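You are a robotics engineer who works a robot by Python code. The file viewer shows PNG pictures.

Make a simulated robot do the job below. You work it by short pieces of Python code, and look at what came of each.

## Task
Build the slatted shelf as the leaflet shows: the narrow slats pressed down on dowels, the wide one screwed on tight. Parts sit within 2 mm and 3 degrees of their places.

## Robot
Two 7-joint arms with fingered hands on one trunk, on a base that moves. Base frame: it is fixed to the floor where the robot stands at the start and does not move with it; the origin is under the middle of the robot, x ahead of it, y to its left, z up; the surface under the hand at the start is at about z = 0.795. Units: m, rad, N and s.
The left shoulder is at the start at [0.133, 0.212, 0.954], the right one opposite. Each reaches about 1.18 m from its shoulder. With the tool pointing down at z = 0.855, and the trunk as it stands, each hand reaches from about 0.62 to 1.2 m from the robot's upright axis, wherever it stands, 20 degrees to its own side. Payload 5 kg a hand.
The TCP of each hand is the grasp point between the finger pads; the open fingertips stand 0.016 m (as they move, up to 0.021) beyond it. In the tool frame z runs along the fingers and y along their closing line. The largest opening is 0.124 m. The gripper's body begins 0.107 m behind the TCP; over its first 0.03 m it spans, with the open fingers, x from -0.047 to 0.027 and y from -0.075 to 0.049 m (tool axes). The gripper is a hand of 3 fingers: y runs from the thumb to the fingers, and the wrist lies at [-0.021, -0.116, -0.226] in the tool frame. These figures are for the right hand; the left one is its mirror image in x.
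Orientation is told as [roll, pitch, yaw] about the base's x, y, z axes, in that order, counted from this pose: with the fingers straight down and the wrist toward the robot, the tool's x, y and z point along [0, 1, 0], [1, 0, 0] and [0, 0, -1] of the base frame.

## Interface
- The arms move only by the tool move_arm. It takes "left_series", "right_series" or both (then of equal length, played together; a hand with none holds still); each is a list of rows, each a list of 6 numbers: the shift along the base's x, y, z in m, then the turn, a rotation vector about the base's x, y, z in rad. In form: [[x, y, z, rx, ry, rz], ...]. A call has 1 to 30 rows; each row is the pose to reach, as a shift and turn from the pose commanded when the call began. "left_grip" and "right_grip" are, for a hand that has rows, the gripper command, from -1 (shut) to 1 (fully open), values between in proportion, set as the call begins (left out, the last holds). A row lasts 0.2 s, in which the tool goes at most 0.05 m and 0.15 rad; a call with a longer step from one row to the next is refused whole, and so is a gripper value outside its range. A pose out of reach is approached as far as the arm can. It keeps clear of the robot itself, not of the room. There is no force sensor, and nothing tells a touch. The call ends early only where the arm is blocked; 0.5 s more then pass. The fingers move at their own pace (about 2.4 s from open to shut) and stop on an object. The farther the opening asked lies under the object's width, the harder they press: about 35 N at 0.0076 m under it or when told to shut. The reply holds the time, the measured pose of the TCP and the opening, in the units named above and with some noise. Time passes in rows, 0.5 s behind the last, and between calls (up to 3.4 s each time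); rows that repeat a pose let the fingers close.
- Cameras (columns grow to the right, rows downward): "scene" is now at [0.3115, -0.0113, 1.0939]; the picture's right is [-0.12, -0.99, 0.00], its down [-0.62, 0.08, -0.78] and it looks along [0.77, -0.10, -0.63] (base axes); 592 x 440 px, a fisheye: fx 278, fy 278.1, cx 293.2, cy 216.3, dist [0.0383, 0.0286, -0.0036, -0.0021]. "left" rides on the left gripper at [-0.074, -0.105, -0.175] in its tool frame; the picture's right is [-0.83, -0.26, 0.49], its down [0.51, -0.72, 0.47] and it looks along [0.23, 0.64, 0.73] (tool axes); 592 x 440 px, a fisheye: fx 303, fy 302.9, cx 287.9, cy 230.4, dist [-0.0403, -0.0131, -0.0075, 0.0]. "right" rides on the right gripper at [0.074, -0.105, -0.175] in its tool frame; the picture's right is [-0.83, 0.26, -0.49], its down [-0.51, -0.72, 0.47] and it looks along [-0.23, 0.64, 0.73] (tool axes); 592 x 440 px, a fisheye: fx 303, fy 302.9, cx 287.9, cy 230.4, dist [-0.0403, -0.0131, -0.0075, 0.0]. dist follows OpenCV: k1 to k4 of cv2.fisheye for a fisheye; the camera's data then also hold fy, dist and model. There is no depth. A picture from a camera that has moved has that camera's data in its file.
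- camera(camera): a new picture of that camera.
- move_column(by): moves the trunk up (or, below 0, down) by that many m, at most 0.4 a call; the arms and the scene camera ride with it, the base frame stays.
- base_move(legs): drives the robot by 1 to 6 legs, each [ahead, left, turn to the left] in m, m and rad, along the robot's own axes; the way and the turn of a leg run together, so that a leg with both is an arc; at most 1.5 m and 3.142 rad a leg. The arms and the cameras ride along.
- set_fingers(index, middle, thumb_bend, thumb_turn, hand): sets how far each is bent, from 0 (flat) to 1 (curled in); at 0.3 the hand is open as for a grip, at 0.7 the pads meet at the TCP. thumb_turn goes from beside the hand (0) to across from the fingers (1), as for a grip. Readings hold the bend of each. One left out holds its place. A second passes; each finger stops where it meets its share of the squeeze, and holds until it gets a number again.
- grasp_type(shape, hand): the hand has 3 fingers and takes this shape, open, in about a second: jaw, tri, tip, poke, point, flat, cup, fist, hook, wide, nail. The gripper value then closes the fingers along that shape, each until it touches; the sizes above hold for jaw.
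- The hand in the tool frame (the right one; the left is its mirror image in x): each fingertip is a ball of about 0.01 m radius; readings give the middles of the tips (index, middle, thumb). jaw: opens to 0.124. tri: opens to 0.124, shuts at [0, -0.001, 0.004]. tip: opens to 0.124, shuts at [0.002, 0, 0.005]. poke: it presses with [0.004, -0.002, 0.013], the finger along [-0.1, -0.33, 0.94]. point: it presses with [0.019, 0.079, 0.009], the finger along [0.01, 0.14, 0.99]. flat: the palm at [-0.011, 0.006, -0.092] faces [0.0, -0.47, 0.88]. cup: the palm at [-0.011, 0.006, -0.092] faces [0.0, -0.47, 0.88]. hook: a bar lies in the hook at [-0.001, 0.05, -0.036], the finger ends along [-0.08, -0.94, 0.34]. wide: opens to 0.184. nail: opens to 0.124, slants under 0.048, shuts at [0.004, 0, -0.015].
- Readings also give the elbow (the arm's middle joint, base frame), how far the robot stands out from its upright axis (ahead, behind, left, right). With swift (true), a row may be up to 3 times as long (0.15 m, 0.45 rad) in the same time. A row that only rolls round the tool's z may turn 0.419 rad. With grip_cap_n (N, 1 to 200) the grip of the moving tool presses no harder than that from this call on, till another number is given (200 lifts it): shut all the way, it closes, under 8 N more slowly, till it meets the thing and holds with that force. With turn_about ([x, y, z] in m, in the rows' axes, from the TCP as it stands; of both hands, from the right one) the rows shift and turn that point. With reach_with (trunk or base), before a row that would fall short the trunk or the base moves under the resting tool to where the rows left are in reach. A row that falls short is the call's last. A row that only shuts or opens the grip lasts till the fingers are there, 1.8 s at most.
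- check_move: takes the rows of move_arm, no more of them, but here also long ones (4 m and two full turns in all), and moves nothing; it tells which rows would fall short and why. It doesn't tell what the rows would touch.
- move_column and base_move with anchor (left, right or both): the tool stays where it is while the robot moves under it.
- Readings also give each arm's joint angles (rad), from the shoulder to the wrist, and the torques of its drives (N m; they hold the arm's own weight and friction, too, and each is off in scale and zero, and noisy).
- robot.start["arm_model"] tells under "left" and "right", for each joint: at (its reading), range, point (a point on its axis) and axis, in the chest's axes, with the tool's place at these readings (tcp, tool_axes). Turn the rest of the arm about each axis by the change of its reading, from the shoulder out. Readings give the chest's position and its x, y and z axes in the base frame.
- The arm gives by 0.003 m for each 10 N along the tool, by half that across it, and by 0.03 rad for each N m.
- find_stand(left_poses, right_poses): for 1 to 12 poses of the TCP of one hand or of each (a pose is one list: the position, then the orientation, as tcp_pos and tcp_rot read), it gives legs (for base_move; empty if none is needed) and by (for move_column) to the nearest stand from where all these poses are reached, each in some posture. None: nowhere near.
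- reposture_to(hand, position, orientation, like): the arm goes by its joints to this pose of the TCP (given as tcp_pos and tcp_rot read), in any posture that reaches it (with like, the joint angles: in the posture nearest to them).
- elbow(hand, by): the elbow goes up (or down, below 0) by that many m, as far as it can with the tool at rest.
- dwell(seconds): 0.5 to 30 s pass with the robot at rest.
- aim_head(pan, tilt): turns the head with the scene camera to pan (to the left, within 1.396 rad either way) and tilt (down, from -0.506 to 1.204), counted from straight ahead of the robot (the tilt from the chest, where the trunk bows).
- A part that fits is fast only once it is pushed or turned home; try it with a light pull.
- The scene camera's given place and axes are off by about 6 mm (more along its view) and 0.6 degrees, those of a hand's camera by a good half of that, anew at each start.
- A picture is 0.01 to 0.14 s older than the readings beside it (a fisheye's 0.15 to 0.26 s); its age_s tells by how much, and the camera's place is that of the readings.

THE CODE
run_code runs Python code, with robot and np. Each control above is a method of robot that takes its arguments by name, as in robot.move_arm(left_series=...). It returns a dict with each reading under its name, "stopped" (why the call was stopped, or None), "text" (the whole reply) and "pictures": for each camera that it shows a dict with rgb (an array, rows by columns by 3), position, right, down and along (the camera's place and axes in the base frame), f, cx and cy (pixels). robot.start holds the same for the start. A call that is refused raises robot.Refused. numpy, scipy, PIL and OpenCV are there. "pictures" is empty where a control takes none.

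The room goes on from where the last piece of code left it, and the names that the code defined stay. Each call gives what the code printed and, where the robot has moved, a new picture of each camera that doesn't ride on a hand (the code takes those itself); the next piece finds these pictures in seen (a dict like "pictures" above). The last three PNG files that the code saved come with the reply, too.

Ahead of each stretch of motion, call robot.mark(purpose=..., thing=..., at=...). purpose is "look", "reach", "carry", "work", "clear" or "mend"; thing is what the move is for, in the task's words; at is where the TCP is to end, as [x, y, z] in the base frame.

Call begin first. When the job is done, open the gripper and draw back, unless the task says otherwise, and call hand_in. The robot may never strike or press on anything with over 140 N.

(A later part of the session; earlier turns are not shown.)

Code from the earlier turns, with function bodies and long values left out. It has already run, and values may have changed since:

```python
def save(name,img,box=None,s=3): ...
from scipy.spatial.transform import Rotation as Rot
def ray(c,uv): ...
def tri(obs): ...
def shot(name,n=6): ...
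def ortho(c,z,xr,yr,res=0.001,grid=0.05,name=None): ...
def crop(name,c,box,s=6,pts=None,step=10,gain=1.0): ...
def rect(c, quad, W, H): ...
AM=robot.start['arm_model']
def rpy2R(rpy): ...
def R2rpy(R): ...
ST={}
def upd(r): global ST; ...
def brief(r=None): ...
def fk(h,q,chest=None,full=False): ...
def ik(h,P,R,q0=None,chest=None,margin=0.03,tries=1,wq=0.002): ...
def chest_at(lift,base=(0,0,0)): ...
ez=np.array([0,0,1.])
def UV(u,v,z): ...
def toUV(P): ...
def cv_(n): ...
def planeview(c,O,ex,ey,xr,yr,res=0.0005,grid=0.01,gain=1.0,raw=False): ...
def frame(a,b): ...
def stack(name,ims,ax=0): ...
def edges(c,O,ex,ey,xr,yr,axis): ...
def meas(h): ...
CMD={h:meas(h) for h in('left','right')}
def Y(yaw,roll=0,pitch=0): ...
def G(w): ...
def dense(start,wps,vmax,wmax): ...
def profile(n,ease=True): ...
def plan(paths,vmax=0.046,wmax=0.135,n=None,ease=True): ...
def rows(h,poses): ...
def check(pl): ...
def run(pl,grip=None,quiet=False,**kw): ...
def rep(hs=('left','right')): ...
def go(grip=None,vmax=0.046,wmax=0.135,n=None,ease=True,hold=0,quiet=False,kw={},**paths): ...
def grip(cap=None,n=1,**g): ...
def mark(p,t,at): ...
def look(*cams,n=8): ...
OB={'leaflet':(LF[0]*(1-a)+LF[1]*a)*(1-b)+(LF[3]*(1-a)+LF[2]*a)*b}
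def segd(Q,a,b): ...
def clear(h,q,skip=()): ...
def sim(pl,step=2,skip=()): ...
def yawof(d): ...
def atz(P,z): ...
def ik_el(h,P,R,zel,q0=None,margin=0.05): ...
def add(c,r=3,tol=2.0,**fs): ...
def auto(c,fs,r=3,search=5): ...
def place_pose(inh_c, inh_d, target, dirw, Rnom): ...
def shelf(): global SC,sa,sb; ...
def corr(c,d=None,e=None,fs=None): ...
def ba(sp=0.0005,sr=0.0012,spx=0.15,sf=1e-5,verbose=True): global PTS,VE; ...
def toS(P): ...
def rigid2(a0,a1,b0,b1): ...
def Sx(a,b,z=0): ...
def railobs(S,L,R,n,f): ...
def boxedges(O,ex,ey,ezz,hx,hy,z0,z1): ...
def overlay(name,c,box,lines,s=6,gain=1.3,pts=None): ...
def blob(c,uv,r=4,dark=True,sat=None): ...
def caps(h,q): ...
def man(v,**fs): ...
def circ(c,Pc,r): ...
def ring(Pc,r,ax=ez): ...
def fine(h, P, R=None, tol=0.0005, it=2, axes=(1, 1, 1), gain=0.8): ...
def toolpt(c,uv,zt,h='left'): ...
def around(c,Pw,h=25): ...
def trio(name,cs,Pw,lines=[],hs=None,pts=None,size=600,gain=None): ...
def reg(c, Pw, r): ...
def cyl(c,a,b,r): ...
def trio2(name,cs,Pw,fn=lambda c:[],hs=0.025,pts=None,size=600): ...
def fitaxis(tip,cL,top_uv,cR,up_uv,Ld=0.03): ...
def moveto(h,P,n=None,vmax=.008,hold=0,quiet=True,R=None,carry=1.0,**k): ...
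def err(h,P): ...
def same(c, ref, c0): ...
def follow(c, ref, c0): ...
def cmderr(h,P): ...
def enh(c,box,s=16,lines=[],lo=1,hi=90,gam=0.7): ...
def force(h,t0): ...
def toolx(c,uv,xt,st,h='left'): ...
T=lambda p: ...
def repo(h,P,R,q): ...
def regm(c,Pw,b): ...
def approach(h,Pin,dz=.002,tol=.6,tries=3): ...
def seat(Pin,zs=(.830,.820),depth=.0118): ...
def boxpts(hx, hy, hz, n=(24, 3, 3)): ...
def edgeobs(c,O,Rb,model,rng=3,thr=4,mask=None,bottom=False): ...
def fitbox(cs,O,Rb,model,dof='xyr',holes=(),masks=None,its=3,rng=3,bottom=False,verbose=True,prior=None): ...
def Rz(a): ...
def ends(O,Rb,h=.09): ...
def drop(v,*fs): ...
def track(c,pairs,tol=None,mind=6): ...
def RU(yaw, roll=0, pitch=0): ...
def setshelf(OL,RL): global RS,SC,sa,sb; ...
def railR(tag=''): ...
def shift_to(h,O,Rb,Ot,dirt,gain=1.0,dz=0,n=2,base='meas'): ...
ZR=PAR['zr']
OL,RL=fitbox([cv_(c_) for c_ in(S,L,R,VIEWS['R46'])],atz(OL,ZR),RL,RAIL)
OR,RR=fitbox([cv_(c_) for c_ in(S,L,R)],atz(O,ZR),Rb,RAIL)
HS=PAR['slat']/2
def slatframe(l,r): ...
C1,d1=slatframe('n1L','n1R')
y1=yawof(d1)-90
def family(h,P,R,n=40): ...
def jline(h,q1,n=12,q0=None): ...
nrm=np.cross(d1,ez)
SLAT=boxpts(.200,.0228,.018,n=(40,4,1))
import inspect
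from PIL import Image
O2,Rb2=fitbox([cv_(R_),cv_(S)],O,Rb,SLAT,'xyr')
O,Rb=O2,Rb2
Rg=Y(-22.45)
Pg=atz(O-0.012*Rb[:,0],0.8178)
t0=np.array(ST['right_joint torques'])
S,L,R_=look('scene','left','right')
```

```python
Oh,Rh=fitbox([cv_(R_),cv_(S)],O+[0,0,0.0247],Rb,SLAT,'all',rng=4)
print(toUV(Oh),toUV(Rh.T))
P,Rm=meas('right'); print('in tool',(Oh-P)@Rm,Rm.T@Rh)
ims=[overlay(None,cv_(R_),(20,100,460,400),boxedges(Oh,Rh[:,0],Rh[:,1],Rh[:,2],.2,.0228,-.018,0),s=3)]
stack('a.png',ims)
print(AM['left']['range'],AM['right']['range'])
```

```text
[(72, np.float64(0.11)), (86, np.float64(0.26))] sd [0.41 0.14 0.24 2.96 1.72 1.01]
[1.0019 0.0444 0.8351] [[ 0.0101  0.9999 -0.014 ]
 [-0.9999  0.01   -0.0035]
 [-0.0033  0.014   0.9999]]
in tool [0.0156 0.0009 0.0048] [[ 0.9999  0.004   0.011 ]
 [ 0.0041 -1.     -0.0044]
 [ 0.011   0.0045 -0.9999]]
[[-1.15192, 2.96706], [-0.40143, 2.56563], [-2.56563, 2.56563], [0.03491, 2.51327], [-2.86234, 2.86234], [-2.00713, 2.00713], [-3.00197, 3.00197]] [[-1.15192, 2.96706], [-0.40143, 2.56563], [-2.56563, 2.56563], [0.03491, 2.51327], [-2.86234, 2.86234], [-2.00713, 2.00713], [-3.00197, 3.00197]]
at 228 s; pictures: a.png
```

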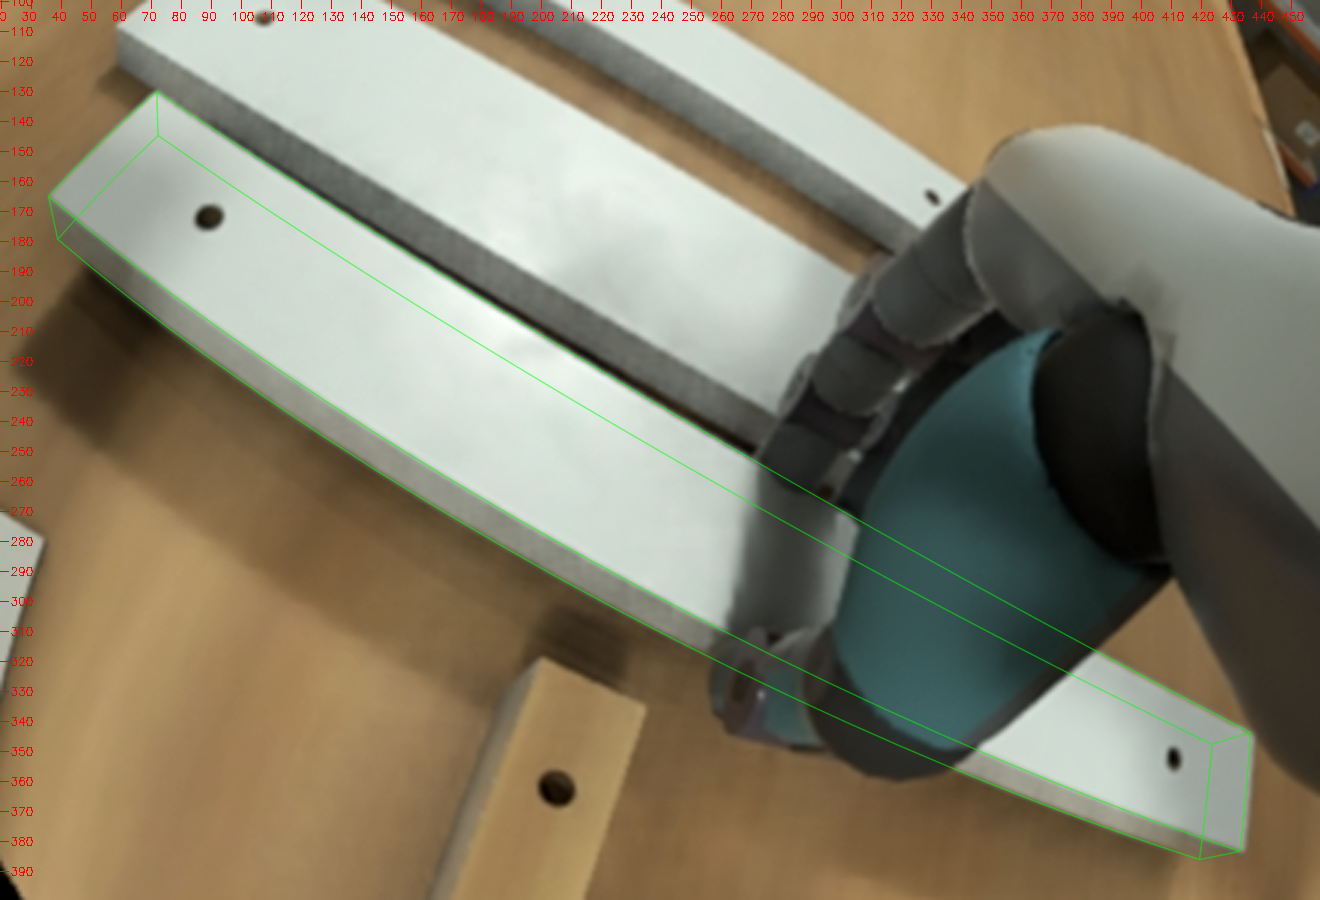

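```python
P,Rm=meas('right'); HO=(Oh-P)@Rm; HR=Rm.T@Rh   # slat in right tool
def slatpts(P,Rm,HO,HR,hw=.0228):
    xs=np.linspace(-.2,.2,21); pts=np.array([[x,y,z] for x in xs for y in(-hw,hw) for z in(0,-.018)])
    return P+(HO+pts@HR.T)@Rm.T
def simslat(pl,h,HO,HR,other=None,hw=.0228,step=1):
    qo=np.array(ST[other+'_joint angles']) if other else None
    for i,(P,Rm) in list(enumerate(pl[h]))[::step]:
        Q=slatpts(P,Rm,HO,HR,hw); dl=np.linalg.norm(Q[:,None]-OB['leaflet'][None],axis=2).min(); s='%2d tcp %s zmin %.3f leaflet %.0f'%(i,np.round(toUV(P),3),Q[:,2].min(),dl*1e3)
        if other:
            if other in pl: qo,e=ik(other,*pl[other][i],qo,margin=0,wq=.001)
            d=min((segd(Q,a,b)-r,k) for k,(a,b,r) in caps(other,qo).items()); s+='  other %.0f %s'%(d[0]*1e3,d[1])
        print(s)
PH=UV(0.82,-0.06,1.05); RHO=RU(0,90)
pr=[(UV(0.995,0.0,0.90),RU(0,5)),(UV(0.95,-0.05,0.985),RU(0,28)),(UV(0.87,-0.06,1.04),RU(0,62)),(PH,RHO)]
PLpre=UV(0.82,0.05,1.103)
pl=plan(dict(right=pr,left=[(UV(0.795,0.21,1.135),RU(0,-68)),(UV(0.81,0.15,1.115),RU(0,-85)),(PLpre,RU(0,-90))]))
print(len(pl['right'])); simslat(pl,'right',HO,HR,'left'); sim(pl); check(pl)
```

```text
14
 0 tcp [1.    0.019 0.863] zmin 0.836 leaflet 181  other 288 fing
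 1 tcp [0.995 0.    0.899] zmin 0.863 leaflet 145  other 243 fing
 2 tcp [ 0.984 -0.019  0.933] zmin 0.872 leaflet 98  other 186 fing
 3 tcp [ 0.968 -0.038  0.963] zmin 0.879 leaflet 76  other 137 fing
 4 tcp [ 0.95  -0.05   0.985] zmin 0.880 leaflet 85  other 103 fing
 5 tcp [ 0.932 -0.055  1.002] zmin 0.878 leaflet 116  other 82 fing
 6 tcp [ 0.913 -0.058  1.017] zmin 0.875 leaflet 152  other 70 fing
 7 tcp [ 0.894 -0.059  1.029] zmin 0.873 leaflet 182  other 76 fing
 8 tcp [ 0.877 -0.06   1.038] zmin 0.869 leaflet 206  other 90 fing
 9 tcp [ 0.861 -0.06   1.043] zmin 0.865 leaflet 221  other 95 fing
10 tcp [ 0.847 -0.061  1.046] zmin 0.863 leaflet 231  other 91 fing
11 tcp [ 0.833 -0.061  1.049] zmin 0.863 leaflet 233  other 76 fing
12 tcp [ 0.824 -0.06   1.05 ] zmin 0.864 leaflet 223  other 64 fing
13 tcp [ 0.82 -0.06  1.05] zmin 0.865 leaflet 216  other 58 fing
right ['131 cam/le', '224 thumb/le', '230 thumb/le', '229 fing/le', '227 fing/le', '227 fing/le', '226 fing/le', '226 fing/le'] 
  q [ 0.7265  1.1927 -0.4804  2.3058  0.4772 -0.0774  2.2157] elbow [ 0.4284 -0.6322  1.017 ]
left ['88 elb/wa', '86 elb/wa', '86 elb/wa', '85 fing/le', '74 fing/le', '66 fing/le', '70 fing/le', '70 fing/le'] 
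  q [ 1.7616  1.057  -1.4763  2.2353  2.4986  0.1415  0.3959] elbow [0.4571 0.6417 1.1146]
every row is in reach
left fingertips at the last pose, as now bent (base frame): [[0.843, -0.291, 1.112], [0.844, -0.292, 1.087], [0.711, -0.236, 1.103]]
right fingertips at the last pose, as now bent (base frame): [[0.765, -0.368, 1.059], [0.766, -0.369, 1.035], [0.709, -0.348, 1.05]]
at 231 s; pictures: scene
```

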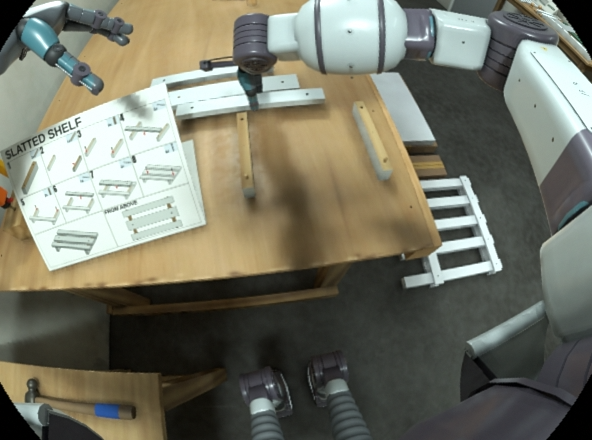

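```python
pl=plan(dict(right=pr,left=[(UV(0.795,0.21,1.135),RU(0,-68)),(UV(0.81,0.15,1.115),RU(0,-85)),(PLpre,RU(0,-90))]),n=16)
for h in pl: pl[h].append(pl[h][-1])
mark('carry','first narrow slat',PH)
run(pl,dict(left=G(0.072))); print(ST['right_fingertips'])
S,L,R_=look('scene','left','right')
Image.fromarray(np.hstack([L['rgb'],R_['rgb']])).resize((1776,660),Image.BICUBIC).save('a.png')
```

```text
right t 234.8 uv [ 0.819  -0.0593  1.0496] rpy [ 90.01   0.17 -21.77] err mm [-1.   0.7 -0.4] mrad [0.2 3.  4. ] w 0.0359 
   q [ 0.771  1.215 -0.534  2.302  0.155 -0.066  2.552] elbow uv [ 0.4325 -0.636   1.0249] tq [15.68 30.96 12.6  10.55 -0.2   2.05  0.13]
left t 234.8 uv [0.8188 0.0488 1.1047] rpy [-89.9    0.23 -22.  ] err mm [-1.2 -1.2  1.7] mrad [ 1.8  4.  -0. ] w 0.0711 
   q [ 1.805  1.059 -1.518  2.238  2.452  0.152  0.459] elbow uv [0.457  0.6403 1.1226] tq [40.39  7.56 25.41  4.47 -0.28  0.86  0.05]
[[0.0088, 0.0269, 0.0053], [-0.0148, 0.0272, 0.0051], [-0.0004, -0.0317, 0.003]]
['S58', 'L58', 'R58']
at 235 s; pictures: scene, a.png
```

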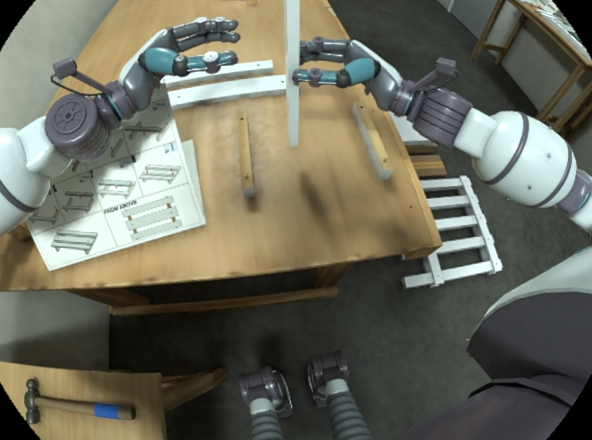

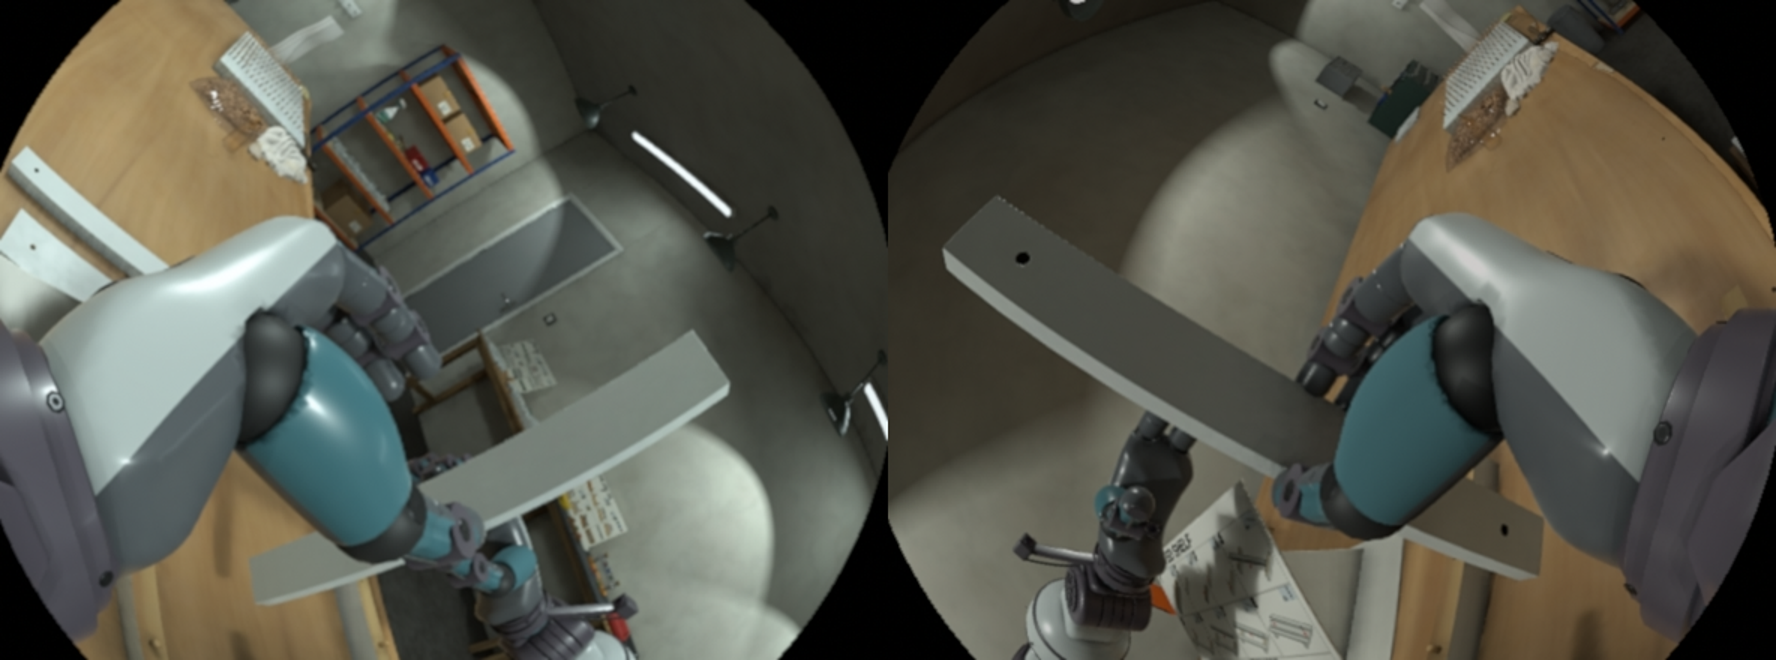

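```python
P,Rm=meas('right'); Oh=P+Rm@HO; Rh=Rm@HR
print(toUV(Oh))
O3,R3=fitbox([cv_(R_),cv_(L),cv_(S)],Oh,Rh,SLAT,'all',rng=4,bottom=True)
print(toUV(O3),toUV(R3.T)); print('in tool',(O3-P)@Rm,Rm.T@R3)
E=boxedges(O3,R3[:,0],R3[:,1],R3[:,2],.2,.0228,-.018,0)
a=overlay(None,cv_(L),(150,200,510,420),E,s=3); b=overlay(None,cv_(S),(220,0,400,220),E,s=3)
stack('a.png',[a,b],1)
```

```text
[ 0.8199 -0.0545  1.0652]
[(108, np.float64(0.08)), (106, np.float64(0.36)), (30, np.float64(0.72))] sd [0.2  0.04 0.08 2.68 0.74 0.35]
[ 0.8201 -0.0571  1.065 ] [[ 0.0024  0.0052  1.    ]
 [-1.     -0.0079  0.0025]
 [ 0.0079 -1.      0.0052]]
in tool [0.0154 0.0011 0.0023] [[ 1.     -0.0005  0.0054]
 [-0.0006 -1.      0.0039]
 [ 0.0054 -0.0039 -1.    ]]
at 235 s; pictures: a.png
```

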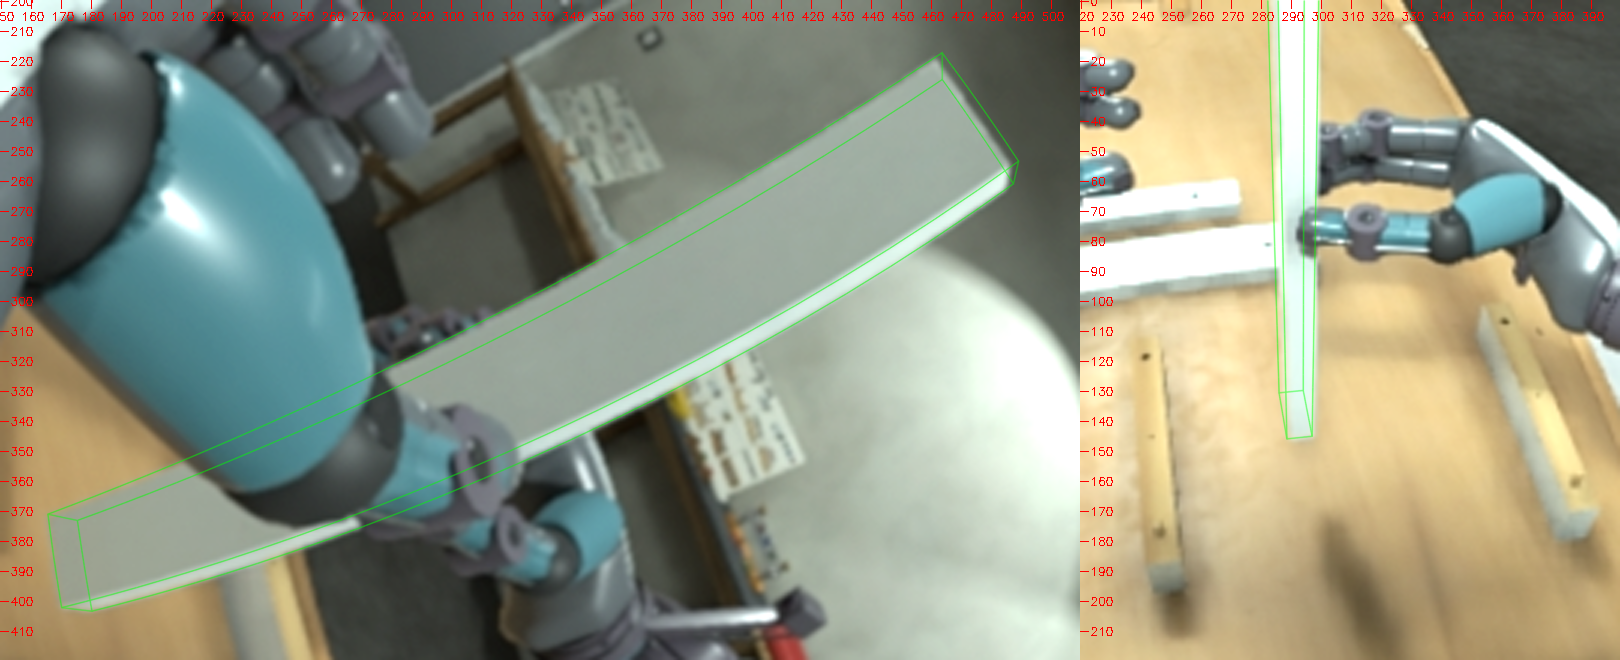

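```python
PLg=UV(0.8195,-0.0415,1.1005); RLg=RU(-0.3,-90)
pl=plan(dict(left=[(PLg,RLg)]),vmax=.025); check(pl)
mark('reach','first narrow slat',PLg)
run(pl); 
t0=np.array(ST['left_joint torques'])
grip(cap=200,n=1,left=-1); print(ST['left_fingertips'],ST['right_fingertips'],force('left',t0))
S,L,R_=look('scene','left','right')
Image.fromarray(np.hstack([L['rgb'],R_['rgb']])).resize((1776,660),Image.BICUBIC).save('a.png'); save('b.png',S,(180,0,400,160),5)
```

```text
every row is in reach
left fingertips at the last pose, as now bent (base frame): [[0.785, -0.368, 1.108], [0.785, -0.368, 1.084], [0.701, -0.331, 1.101]]
left t 236.3 uv [ 0.8209 -0.0422  1.0999] rpy [-89.9    0.23 -22.  ] err mm [ 1.4 -0.7 -0.6] mrad [1.8 4.  5.2] w 0.0711 
   q [ 1.957  0.859 -1.707  2.239  2.587  0.375  0.358] elbow uv [0.5444 0.5903 1.1454] tq [47.01  2.22 24.68  4.25 -0.69  0.76  0.06]
left t 238.4 uv [ 0.8203 -0.0412  1.0994] rpy [-89.9    0.34 -22.  ] err mm [ 0.8  0.3 -1.1] mrad [1.8 6.  5.2] w 0.0359 
   q [ 1.958  0.859 -1.707  2.239  2.59   0.377  0.356] elbow uv [0.5444 0.5903 1.1454] tq [47.11  3.16 25.82  3.8  -0.74  0.88  0.1 ]
[[-0.0089, 0.0276, 0.0044], [0.0154, 0.0286, 0.0054], [-0.0018, -0.0306, 0.0026]] [[0.0088, 0.0269, 0.0053], [-0.015, 0.0272, 0.0054], [0.0016, -0.0308, 0.0029]] [ 0.2 -1.6 -0.9]
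['S59', 'L59', 'R59']
at 238 s; pictures: scene, a.png, b.png
```

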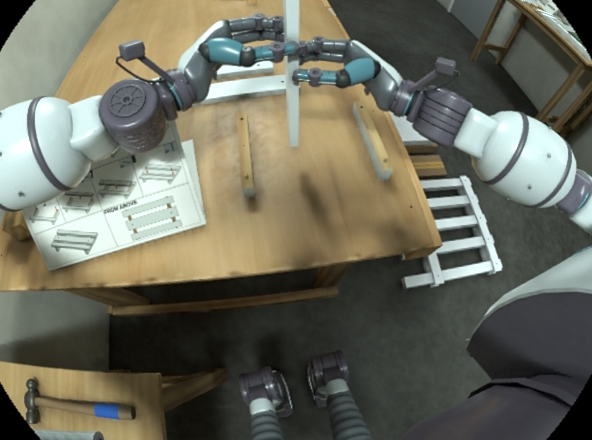

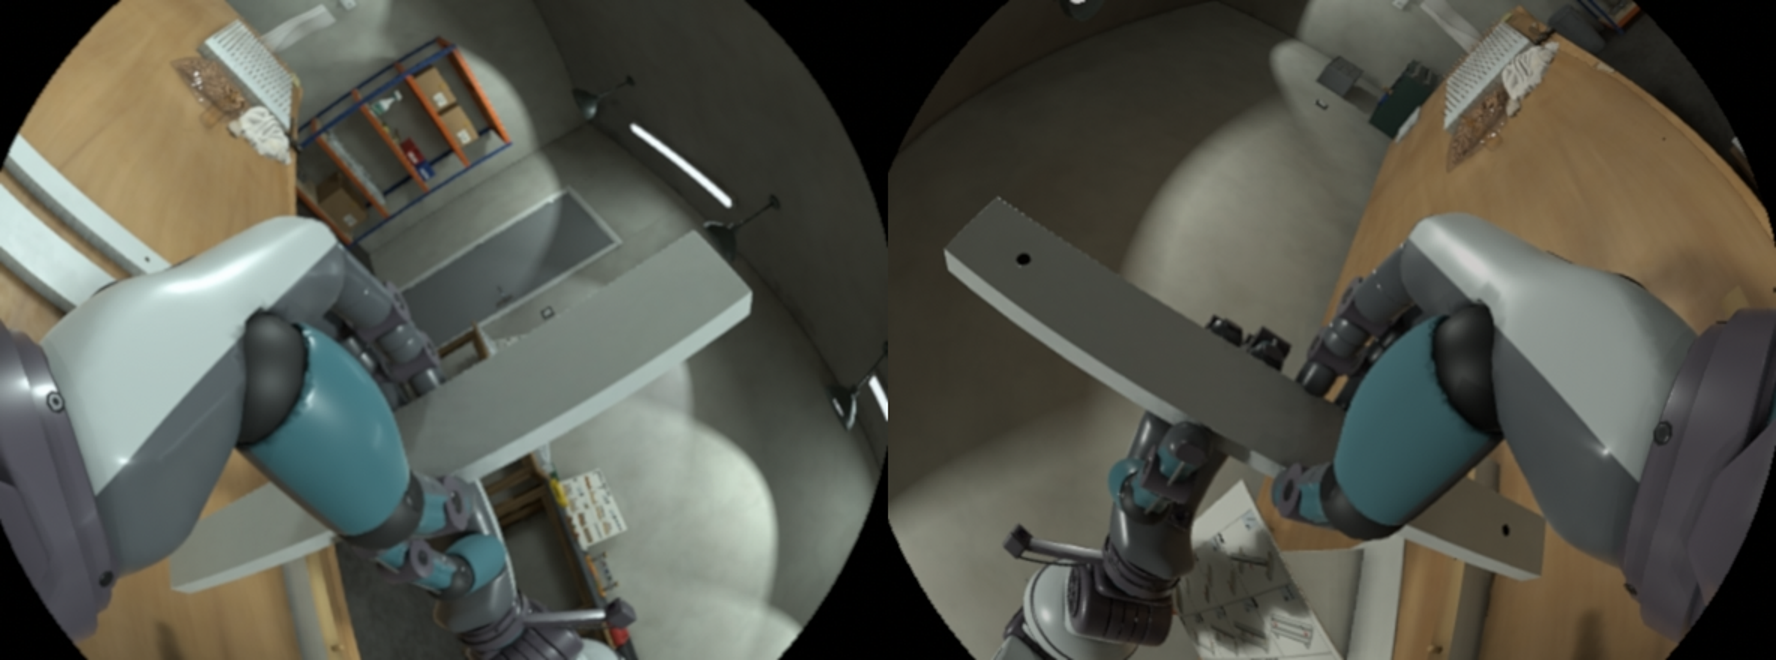

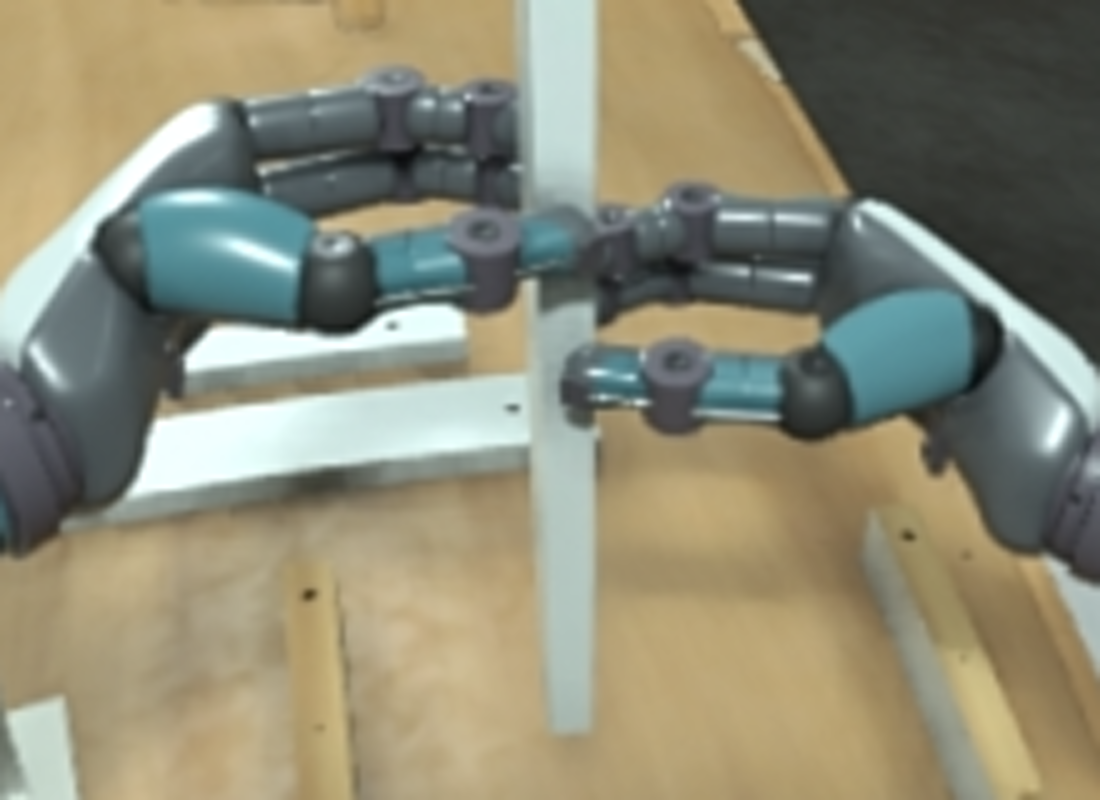

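```python
O3,R3=fitbox([cv_(R_),cv_(L),cv_(S)],O3,R3,SLAT,'all',rng=3,bottom=True)
P,Rm=meas('left'); print(toUV(O3))
# model for the turned slat: top = plain face, x toward the left when laid down
Ot=O3-0.018*R3[:,2]; Rt=np.stack([-R3[:,0],R3[:,1],-R3[:,2]],1)
LO=(Ot-P)@Rm; LR=Rm.T@Rt; print('in left tool',LO,LR)
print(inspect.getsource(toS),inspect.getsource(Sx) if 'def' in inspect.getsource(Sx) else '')
print(toUV(Sx(-.09,HS,ZR)),toUV(Sx(-.09,-HS,ZR)),ends(OL,RL),ends(OR,RR),HS,ZR)
def tool_for(Ot,Rt,LO,LR):
    Rm=Rt@LR.T; return Ot-Rm@LO,Rm
DL=OL-.09*RL[:,0]; DR=OR-.09*RR[:,0]
dx=(DL-DR)*[1,1,0]; print(np.linalg.norm(dx)); dx/=np.linalg.norm(dx); RT=np.stack([dx,np.cross(ez,dx),ez],1)
OT=atz((DL+DR)/2,ZR+.018)
Pl,Rl=tool_for(OT+[0,0,0.020],RT,LO,LR); print(toUV(Pl),np.degrees(R2rpy(Rl)))
```

```text
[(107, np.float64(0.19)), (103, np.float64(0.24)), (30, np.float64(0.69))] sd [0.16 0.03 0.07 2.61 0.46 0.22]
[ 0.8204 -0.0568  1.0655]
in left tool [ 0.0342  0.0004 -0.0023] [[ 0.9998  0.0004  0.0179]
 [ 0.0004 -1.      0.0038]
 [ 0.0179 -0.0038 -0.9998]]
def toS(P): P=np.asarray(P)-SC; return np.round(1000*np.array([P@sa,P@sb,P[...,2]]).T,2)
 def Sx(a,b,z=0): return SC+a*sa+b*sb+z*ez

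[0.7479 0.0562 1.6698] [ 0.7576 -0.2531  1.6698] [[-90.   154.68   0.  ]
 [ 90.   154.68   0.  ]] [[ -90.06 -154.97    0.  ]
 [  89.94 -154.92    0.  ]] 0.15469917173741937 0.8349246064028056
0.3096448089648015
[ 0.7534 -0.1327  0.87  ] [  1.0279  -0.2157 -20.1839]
at 238 s; pictures: none, as the robot has not moved
```

```python
Pob=UV(0.78,-0.375,0.94); Rob=RU(20,10)
# stage 1: right draws back; stage 2: both
def seq(h,wps,n,ease=True,start=None):
    sv=CMD[h]
    if start is not None: CMD[h]=start
    out=plan({h:wps},n=n,ease=ease)[h]; CMD[h]=sv; return out
def maxstep(h,p):
    pr_=[CMD[h]]+p; return max(np.linalg.norm(a[0]-b[0]) for a,b in zip(pr_,pr_[1:])),max(np.linalg.norm(Rot.from_matrix(a[1]@b[1].T).as_rotvec()) for a,b in zip(pr_,pr_[1:]))
Pl,Rl=tool_for(OT+[0,0,0.030],RT,LO,LR)
rr=seq('right',[(UV(.82,-.12,1.047),RU(0,86)),(UV(.81,-.24,1.02),RU(7,58)),(UV(.79,-.345,.97),RU(15,28)),(Pob,Rob)],16)
ll=seq('left',[(UV(.81,-.065,1.07),RU(0,-62)),(UV(.785,-.105,1.0),RU(1,-28)),(atz(Pl,.93),RU(1.8,-4)),(Pl,Rl)],18)
pl=dict(right=rr+[rr[-1]]*5,left=[CMD['left']]*2+ll+[ll[-1]])
print(maxstep('right',pl['right']),maxstep('left',pl['left']))
simslat(pl,'left',LO,LR,'right'); sim(pl); check(pl)
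```

```text
(np.float64(0.03271331678870919), np.float64(0.10668333144879161)) (np.float64(0.027261229675271104), np.float64(0.099879325437907))
 0 tcp [ 0.82  -0.041  1.1  ] zmin 0.866 leaflet 219  other -4 fing
 1 tcp [ 0.82  -0.041  1.1  ] zmin 0.866 leaflet 219  other 26 fing
 2 tcp [ 0.819 -0.044  1.098] zmin 0.864 leaflet 210  other 57 fing
 3 tcp [ 0.818 -0.048  1.094] zmin 0.860 leaflet 193  other 83 fing
 4 tcp [ 0.816 -0.052  1.088] zmin 0.856 leaflet 175  other 105 fing
 5 tcp [ 0.814 -0.057  1.081] zmin 0.854 leaflet 158  other 123 fing
 6 tcp [ 0.811 -0.063  1.074] zmin 0.854 leaflet 142  other 137 fing
 7 tcp [ 0.808 -0.068  1.065] zmin 0.855 leaflet 126  other 148 fing
 8 tcp [ 0.805 -0.075  1.055] zmin 0.857 leaflet 112  other 155 fing
 9 tcp [ 0.801 -0.081  1.044] zmin 0.859 leaflet 100  other 154 fing
10 tcp [ 0.797 -0.088  1.032] zmin 0.862 leaflet 90  other 139 fing
11 tcp [ 0.792 -0.096  1.019] zmin 0.866 leaflet 81  other 121 fing
12 tcp [ 0.787 -0.102  1.005] zmin 0.871 leaflet 74  other 102 fing
13 tcp [ 0.781 -0.109  0.992] zmin 0.877 leaflet 70  other 85 fing
14 tcp [ 0.771 -0.118  0.977] zmin 0.884 leaflet 72  other 68 fing
15 tcp [ 0.761 -0.126  0.962] zmin 0.890 leaflet 74  other 54 fing
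16 tcp [ 0.755 -0.132  0.943] zmin 0.894 leaflet 75  other 43 fing
17 tcp [ 0.753 -0.133  0.916] zmin 0.887 leaflet 73  other 44 fing
18 tcp [ 0.753 -0.133  0.892] zmin 0.873 leaflet 70  other 54 fing
19 tcp [ 0.753 -0.133  0.88 ] zmin 0.865 leaflet 68  other 62 fing
20 tcp [ 0.753 -0.133  0.88 ] zmin 0.865 leaflet 68  other 62 fing
right ['278 fing/le', '332 fing/le', '376 fing/le', '418 fing/le', '458 fing/le', '488 fing/le', '506 fing/le', '511 fing/le', '511 fing/le', '511 fing/le', '511 fing/le'] 
  q [ 0.415   2.2781 -0.5173  2.228  -0.0788  0.0821  2.1972] elbow [ 0.4138 -0.5696  1.4892]
left ['109 hand/le', '124 hand/le', '144 hand/le', '166 hand/le', '!7 187 hand/le', '!45 196 hand/le', '!81 210 hand/le', '!116 233 hand/le', '277 fing/le', '276 fing/le', '276 fing/le'] 
  q [ 2.861  -0.2881 -2.3397  2.1112  1.1501 -0.8145  2.4479] elbow [0.6135 0.0974 1.4912]
left hand would fall short: row 10, 11, 12, 13, 14, 15, 16, 17, 18, 19, 20, 21 (row 10: joint 1, 3, 5 at its end (1 is at the shoulder); short by 0.005 m and 0.035 rad; another posture of the arm reaches the last pose; with reach_with the robot looks for a place from which the rows are in reach)
left fingertips at the last pose, as now bent (base frame): [[0.671, -0.423, 0.875], [0.68, -0.401, 0.875], [0.619, -0.396, 0.877]]
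right fingertips at the last pose, as now bent (base frame): [[0.61, -0.631, 0.937], [0.61, -0.655, 0.932], [0.552, -0.637, 0.937]]
at 238 s; pictures: scene
```

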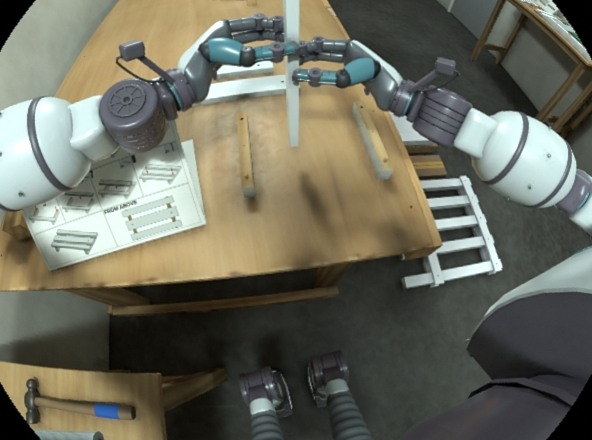

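```python
print('left hover'); family('left',Pl,Rl)
print('right obs'); family('right',Pob,Rob)
print('right press'); family('right',UV(.7576,-.253,.87),RU(0,0))
print('left press'); family('left',UV(.748,.056,.87),RU(0,0))
```

```text
left hover
[ 0.73 -0.36 -0.76  2.11  2.58  1.92 -2.81] margin 0.04 j2 elbow [0.39 0.04 0.77] 231 fore
[ 0.71 -0.38 -0.75  2.11 -0.58 -1.9   0.32] margin 0.02 j2 elbow [0.38 0.03 0.77] 235 fore
[ 0.71 -0.38 -0.75  2.11  2.56  1.9  -2.83] margin 0.02 j2 elbow [0.38 0.03 0.77] 235 fore
[ 0.83 -0.27 -0.82  2.11 -0.44 -1.99  0.47] margin 0.02 j6 elbow [0.43 0.08 0.77] 184 elb
[ 0.78 -0.31 -0.79  2.11  2.64  1.95 -2.73] margin 0.05 j6 elbow [0.41 0.06 0.77] 210 elb
[ 0.76 -0.34 -0.77  2.11 -0.53 -1.94  0.37] margin 0.07 j2 elbow [0.4  0.05 0.77] 223 elb
[ 1.54  0.14 -1.34  2.11  0.44 -1.99  1.44] margin 0.02 j6 elbow [0.66 0.3  0.95] 28 elb
[ 1.54  0.14 -1.34  2.11 -2.7   1.99 -1.7 ] margin 0.02 j6 elbow [0.66 0.3  0.95] 28 elb
[ 1.61  0.15 -1.39  2.11  0.5  -1.96  1.51] margin 0.05 j6 elbow [0.67 0.3  0.98] 36 elb
[ 1.79  0.17 -1.54  2.11 -2.49  1.85 -1.46] margin 0.16 j6 elbow [0.7  0.32 1.05] 67 elb
[ 1.94  0.17 -1.65  2.11  0.75 -1.75  1.8 ] margin 0.26 j6 elbow [0.72 0.32 1.12] 99 elb
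[ 1.88  0.17 -1.61  2.11 -2.42  1.79 -1.38] margin 0.22 j6 elbow [0.71 0.32 1.09] 87 elb
[ 1.99  0.16 -1.7   2.11  0.79 -1.71  1.85] margin 0.30 j6 elbow [0.72 0.31 1.14] 114 elb
[ 1.98  0.16 -1.69  2.11 -2.36  1.72 -1.31] margin 0.29 j6 elbow [0.72 0.32 1.14] 111 elb
[ 2.42  0.03 -2.04  2.11  1.01 -1.33  2.14] margin 0.40 j4 elbow [0.71 0.25 1.33] 248 fore
[ 2.85 -0.27 -2.33  2.11  1.15 -0.84  2.44] margin 0.12 j1 elbow [0.62 0.1  1.49] 276 fing
right obs
[-1.11  1.38  1.53  2.23 -1.63  0.82 -2.84] margin 0.04 j1 elbow [ 0.31 -0.68  1.2 ] 511 fing
[-0.83  1.37  1.29  2.23  1.49 -0.88  0.29] margin 0.29 j4 elbow [ 0.3  -0.68  1.17] 511 fing
[-0.57  1.34  1.07  2.23 -1.67  0.94 -2.85] margin 0.15 j7 elbow [ 0.3  -0.68  1.15] 511 fing
[-0.34  1.31  0.89  2.23  1.44 -1.01  0.28] margin 0.29 j4 elbow [ 0.3  -0.68  1.12] 511 fing
[ 0.11  1.14  0.6   2.23  1.36 -1.25  0.23] margin 0.29 j4 elbow [ 0.31 -0.65  1.02] 511 fing
[ 0.2   2.55 -0.56  2.23  1.39  0.34  0.85] margin 0.02 j2 elbow [ 0.49 -0.47  1.55] 511 fing
[ 0.2   2.55 -0.56  2.23 -1.75 -0.34 -2.29] margin 0.02 j2 elbow [ 0.49 -0.47  1.55] 511 fing
[ 0.25  2.49 -0.54  2.23  1.31  0.27  0.9 ] margin 0.08 j2 elbow [ 0.47 -0.49  1.54] 511 fing
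[ 0.21  1.06  0.55  2.23 -1.81  1.34 -2.93] margin 0.07 j7 elbow [ 0.32 -0.63  0.98] 511 fing
[ 0.28  2.45 -0.53  2.23  1.23  0.22  0.97] margin 0.12 j2 elbow [ 0.46 -0.51  1.53] 511 fing
[ 0.33  2.37 -0.52  2.23  0.97  0.14  1.19] margin 0.19 j2 elbow [ 0.44 -0.54  1.52] 511 fing
[ 0.37  2.33 -0.52  2.23 -2.47 -0.1  -1.67] margin 0.23 j2 elbow [ 0.43 -0.55  1.51] 511 fing
[ 0.37  2.33 -0.52  2.23  0.59  0.1   1.55] margin 0.24 j2 elbow [ 0.43 -0.55  1.5 ] 511 fing
[ 0.44  2.25 -0.52  2.23 -0.43  0.09  2.54] margin 0.29 j4 elbow [ 0.41 -0.58  1.48] 511 fing
[ 0.42  2.28 -0.52  2.23 -0.11  0.08  2.23] margin 0.29 j4 elbow [ 0.41 -0.57  1.49] 511 fing
[ 0.38  0.91  0.52  2.23 -1.88  1.52 -2.98] margin 0.02 j7 elbow [ 0.34 -0.59  0.92] 511 fing
[ 0.46  2.23 -0.52  2.23 -0.67  0.1   2.77] margin 0.23 j7 elbow [ 0.4  -0.58  1.47] 511 fing
[ 0.48  0.79  0.52  2.23  1.2  -1.67  0.11] margin 0.29 j4 elbow [ 0.36 -0.55  0.87] 511 fing
[ 0.73  2.   -0.6   2.23  1.73 -0.37  0.26] margin 0.29 j4 elbow [ 0.35 -0.65  1.38] 511 fing
[ 0.7   0.5   0.59  2.23  1.01 -1.99 -0.06] margin 0.02 j6 elbow [ 0.44 -0.44  0.8 ] 511 fing
[ 1.14  1.84 -0.86  2.23 -1.54  0.59 -2.83] margin 0.17 j7 elbow [ 0.32 -0.67  1.29] 511 fing
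[ 1.45  1.79 -1.11  2.23  1.56 -0.69  0.31] margin 0.29 j4 elbow [ 0.31 -0.68  1.25] 511 fing
[ 1.96  1.77 -1.55  2.23  1.51 -0.8   0.3 ] margin 0.29 j4 elbow [ 0.31 -0.68  1.21] 511 fing
[ 2.07 -0.32  1.64  2.23  2.13  1.99  1.16] margin 0.02 j6 elbow [ 0.75 -0.03  1.18] 237 elb
[ 2.17 -0.31  1.73  2.23 -1.07 -1.89 -2.04] margin 0.09 j2 elbow [ 0.75 -0.04  1.23] 266 elb
[ 2.29  1.77 -1.83  2.23 -1.65  0.87 -2.85] margin 0.16 j7 elbow [ 0.3  -0.68  1.18] 511 fing
[ 2.54 -0.19  2.04  2.23  1.88  1.53  0.94] margin 0.21 j2 elbow [ 0.73 -0.09  1.39] 420 elb
[ 2.76 -0.05  2.22  2.23 -1.36 -1.26 -2.27] margin 0.21 j1 elbow [ 0.69 -0.16  1.47] 511 fing
[2.86 0.03 2.3  2.23 1.73 1.11 0.84] margin 0.10 j1 elbow [ 0.67 -0.2   1.51] 511 fing
right press
left press
[-1.08  2.52  1.33  2.37  0.72 -1.48  1.73] margin 0.04 j2 elbow [0.63 0.51 1.18] 90 fing
[-0.98  2.54  1.23  2.37 -2.41  1.42 -1.35] margin 0.02 j2 elbow [0.64 0.5  1.21] 90 fing
[-0.98  2.54  1.23  2.37  0.74 -1.43  1.79] margin 0.02 j2 elbow [0.64 0.51 1.21] 90 fing
[ 0.68 -0.2  -0.41  2.37 -0.31 -1.93  0.07] margin 0.08 j6 elbow [0.37 0.12 0.74] 90 fing
[ 1.15  0.43 -0.89  2.37  0.31 -1.93  0.97] margin 0.08 j6 elbow [0.51 0.42 0.85] 50 elb
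[ 1.13  0.42 -0.88  2.37 -2.84  1.94 -2.19] margin 0.02 j5 elbow [0.5  0.42 0.84] 52 elb
[ 1.07  0.37 -0.81  2.37  0.24 -1.96  0.86] margin 0.05 j6 elbow [0.49 0.39 0.82] 65 elb
[ 1.34  0.55 -1.09  2.37  0.45 -1.85  1.19] margin 0.15 j4 elbow [0.55 0.47 0.92] 60 elb
[ 1.64  0.63 -1.39  2.37  0.59 -1.71  1.44] margin 0.15 j4 elbow [0.59 0.51 1.02] 90 fing
[ 2.22  0.58 -1.97  2.37 -2.4   1.39 -1.31] margin 0.15 j4 elbow [0.64 0.5  1.23] 90 fing
[ 2.4   0.5  -2.15  2.37  0.77 -1.26  1.98] margin 0.15 j4 elbow [0.65 0.47 1.31] 90 fing
[ 2.69  0.25 -2.44  2.37  0.76 -0.99  2.28] margin 0.12 j3 elbow [0.64 0.36 1.43] 90 fing
at 238 s; pictures: none, as the robot has not moved
```

```python
q0=np.array(ST['left_joint angles'])
Ph2=atz(Pl,.96)
q1,e=ik_el('left',Ph2,Rl,1.16,[1.99,.16,-1.7,2.11,.79,-1.71,1.85]); print(q1,e)
def qpath(h,qs,n):
    qs=np.array(qs); d=np.r_[0,np.cumsum(np.abs(np.diff(qs,axis=0)).max(1))]; t=np.linspace(0,d[-1],n+1)[1:]
    return [fk(h,np.array([np.interp(x,d,qs[:,k]) for k in range(7)])) for x in t]
def descr(p,LO,LR):
    for P,Rm in p:
        Q=slatpts(P,Rm,LO,LR); dl=np.linalg.norm(Q[:,None]-OB['leaflet'][None],axis=2).min(); Rs=Rm@LR; Os=P+Rm@LO
        print(np.round(toUV(P),3),'ends',np.round(toUV(Os+.2*Rs[:,0]),2),np.round(toUV(Os-.2*Rs[:,0]),2),'z',np.round(toUV(Rm[:,2]),2),'zmin %.3f leaf %.0f'%(Q[:,2].min(),dl*1e3))
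descr(qpath('left',[q0,q1],14),LO,LR)
for yw in (30,45,60): print(yw); family('right',UV(.7576,-.253,.87),RU(yw,0),n=20)
```

```text
[ 2.0169  0.1628 -1.5343  2.1323  0.8843 -1.818   1.7695] 1.3077493820970264e-09
[ 0.776 -0.082  1.103] ends [ 0.78 -0.08  0.87] [ 0.78 -0.08  1.27] z [-0.2  -0.98 -0.02] zmin 0.868 leaf 243
[ 0.732 -0.113  1.096] ends [ 0.74 -0.1   0.86] [ 0.73 -0.12  1.26] z [-0.37 -0.93 -0.08] zmin 0.861 leaf 255
[ 0.69  -0.135  1.081] ends [ 0.7  -0.1   0.85] [ 0.69 -0.16  1.25] z [-0.52 -0.84 -0.16] zmin 0.847 leaf 253
[ 0.655 -0.149  1.06 ] ends [ 0.67 -0.09  0.83] [ 0.65 -0.19  1.22] z [-0.63 -0.74 -0.25] zmin 0.828 leaf 239
[ 0.629 -0.156  1.035] ends [ 0.66 -0.07  0.82] [ 0.61 -0.21  1.19] z [-0.69 -0.63 -0.35] zmin 0.809 leaf 217
[ 0.612 -0.157  1.007] ends [ 0.66 -0.04  0.81] [ 0.58 -0.24  1.15] z [-0.73 -0.51 -0.46] zmin 0.794 leaf 189
[ 0.605 -0.155  0.98 ] ends [ 0.67 -0.01  0.8 ] [ 0.57 -0.25  1.11] z [-0.72 -0.4  -0.57] zmin 0.785 leaf 159
[ 0.609 -0.15   0.956] ends [0.68 0.01 0.81] [ 0.56 -0.27  1.06] z [-0.68 -0.3  -0.67] zmin 0.785 leaf 130
[ 0.622 -0.145  0.936] ends [0.7  0.04 0.82] [ 0.57 -0.28  1.02] z [-0.62 -0.21 -0.76] zmin 0.796 leaf 108
[ 0.643 -0.14   0.924] ends [0.72 0.06 0.84] [ 0.59 -0.28  0.99] z [-0.53 -0.14 -0.84] zmin 0.815 leaf 91
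[ 0.669 -0.137  0.919] ends [0.74 0.08 0.87] [ 0.62 -0.29  0.96] z [-0.42 -0.08 -0.91] zmin 0.843 leaf 80
[ 0.698 -0.134  0.924] ends [0.75 0.09 0.9 ] [ 0.66 -0.3   0.95] z [-0.29 -0.03 -0.96] zmin 0.876 leaf 77
[ 0.727 -0.133  0.938] ends [0.75 0.1  0.93] [ 0.71 -0.3   0.95] z [-0.15 -0.   -0.99] zmin 0.911 leaf 79
[ 0.753 -0.133  0.96 ] ends [0.75 0.1  0.96] [ 0.76 -0.3   0.96] z [ 0.    0.02 -1.  ] zmin 0.945 leaf 82
30
[-1.13  1.59  1.37  2.41  0.97 -0.83  0.66] margin 0.02 j1 elbow [ 0.4  -0.67  1.19] 378 fing
[-0.62  1.59  0.86  2.41 -2.17  0.82 -2.48] margin 0.10 j4 elbow [ 0.41 -0.67  1.19] 378 fing
[-0.03  2.55 -0.24  2.41  2.64  0.41 -0.51] margin 0.02 j2 elbow [ 0.57 -0.45  1.51] 378 fing
[ 0.01  2.42 -0.2   2.41 -0.23 -0.36  2.29] margin 0.10 j4 elbow [ 0.55 -0.5   1.49] 378 fing
[ 0.02  1.65  0.18  2.41  0.95 -0.76  0.72] margin 0.10 j4 elbow [ 0.42 -0.67  1.22] 378 fing
[ 0.08  2.12 -0.11  2.41  0.51 -0.41  1.4 ] margin 0.10 j4 elbow [ 0.49 -0.59  1.4 ] 378 fing
[ 0.37  1.37 -0.04  2.41 -2.14  1.01 -2.63] margin 0.10 j4 elbow [ 0.38 -0.67  1.1 ] 378 fing
[ 0.39  1.11  0.08  2.41 -2.15  1.25 -2.81] margin 0.10 j4 elbow [ 0.36 -0.63  0.98] 378 fing
[ 0.58  0.38  0.32  2.41 -2.38  1.87  2.98] margin 0.02 j7 elbow [ 0.38 -0.39  0.76] 378 fing
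[ 0.85  1.54 -0.6   2.41 -2.17  0.85 -2.51] margin 0.10 j4 elbow [ 0.4  -0.67  1.17] 378 fing
[ 2.72 -0.24  2.49  2.41  2.14  1.16  0.51] margin 0.07 j3 elbow [ 0.69 -0.06  1.45] 378 fing
45
[-0.99  1.58  1.24  2.34  1.25 -0.74  0.21] margin 0.16 j1 elbow [ 0.4  -0.67  1.19] 370 fing
[-0.03  2.54 -0.26  2.34  2.04  0.32 -0.16] margin 0.02 j2 elbow [ 0.57 -0.45  1.51] 370 fing
[ 0.1   2.05 -0.1   2.34 -2.12  0.27 -2.49] margin 0.17 j4 elbow [ 0.48 -0.61  1.38] 370 fing
[ 0.14  1.82 -0.01  2.34  1.22 -0.49  0.36] margin 0.17 j4 elbow [ 0.44 -0.66  1.29] 370 fing
[ 0.43  1.49 -0.13  2.34  1.25 -0.83  0.17] margin 0.17 j4 elbow [ 0.39 -0.67  1.15] 370 fing
[ 0.5   0.74  0.21  2.34 -2.04  1.57  2.98] margin 0.02 j7 elbow [ 0.37 -0.53  0.85] 370 fing
[ 0.58  0.47  0.31  2.34 -2.16  1.83  2.83] margin 0.17 j4 elbow [ 0.39 -0.42  0.78] 370 fing
[ 1.46  1.56 -1.2   2.34  1.25 -0.75  0.2 ] margin 0.17 j4 elbow [ 0.4  -0.67  1.18] 370 fing
[ 2.45  1.55 -2.2   2.34 -1.89  0.73 -2.93] margin 0.07 j7 elbow [ 0.4  -0.67  1.19] 370 fing
[ 2.72 -0.2   2.47  2.34  1.94  1.21  0.39] margin 0.09 j3 elbow [ 0.69 -0.08  1.45] 370 fing
[ 2.79 -0.1   2.55  2.34 -1.22 -1.09 -2.8 ] margin 0.02 j3 elbow [ 0.68 -0.13  1.48] 370 fing
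60
[-0.1   1.67  0.32  2.27  1.59 -0.65 -0.26] margin 0.24 j4 elbow [ 0.42 -0.67  1.22] 364 fing
[-0.01  2.44 -0.22  2.27 -1.96 -0.22 -2.7 ] margin 0.13 j2 elbow [ 0.56 -0.49  1.49] 364 fing
[ 0.03  2.29 -0.16  2.27 -2.84 -0.09 -1.88] margin 0.02 j5 elbow [ 0.53 -0.55  1.45] 364 fing
[ 0.03  2.26 -0.15  2.27  0.04  0.09  1.52] margin 0.24 j4 elbow [ 0.52 -0.55  1.45] 364 fing
[ 0.07  2.08 -0.07  2.27 -1.19  0.22  2.68] margin 0.24 j4 elbow [ 0.49 -0.6   1.39] 364 fing
[ 0.49  0.97  0.11  2.27 -1.79  1.38  2.8 ] margin 0.20 j7 elbow [ 0.38 -0.6   0.93] 364 fing
[ 0.67  0.39  0.35  2.27  1.07 -1.99 -0.57] margin 0.02 j6 elbow [ 0.42 -0.38  0.77] 364 fing
[ 0.84  1.51 -0.54  2.27  1.53 -0.81 -0.26] margin 0.24 j4 elbow [ 0.41 -0.67  1.16] 364 fing
[ 1.2   1.53 -0.91  2.27  1.54 -0.78 -0.26] margin 0.24 j4 elbow [ 0.41 -0.67  1.17] 364 fing
[ 1.6   1.54 -1.33  2.27 -1.59  0.76  2.89] margin 0.12 j7 elbow [ 0.41 -0.67  1.18] 364 fing
[ 2.13  1.54 -1.86  2.27  1.56 -0.74 -0.25] margin 0.24 j4 elbow [ 0.41 -0.67  1.19] 364 fing
[ 2.5  -0.38  2.24  2.27 -1.29 -1.54 -2.79] margin 0.02 j2 elbow [ 0.71 -0.    1.35] 356 elb
[ 2.78 -0.08  2.54  2.27  1.71  1.12  0.26] margin 0.03 j3 elbow [ 0.69 -0.14  1.48] 364 fing
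at 238 s; pictures: none, as the robot has not moved
```

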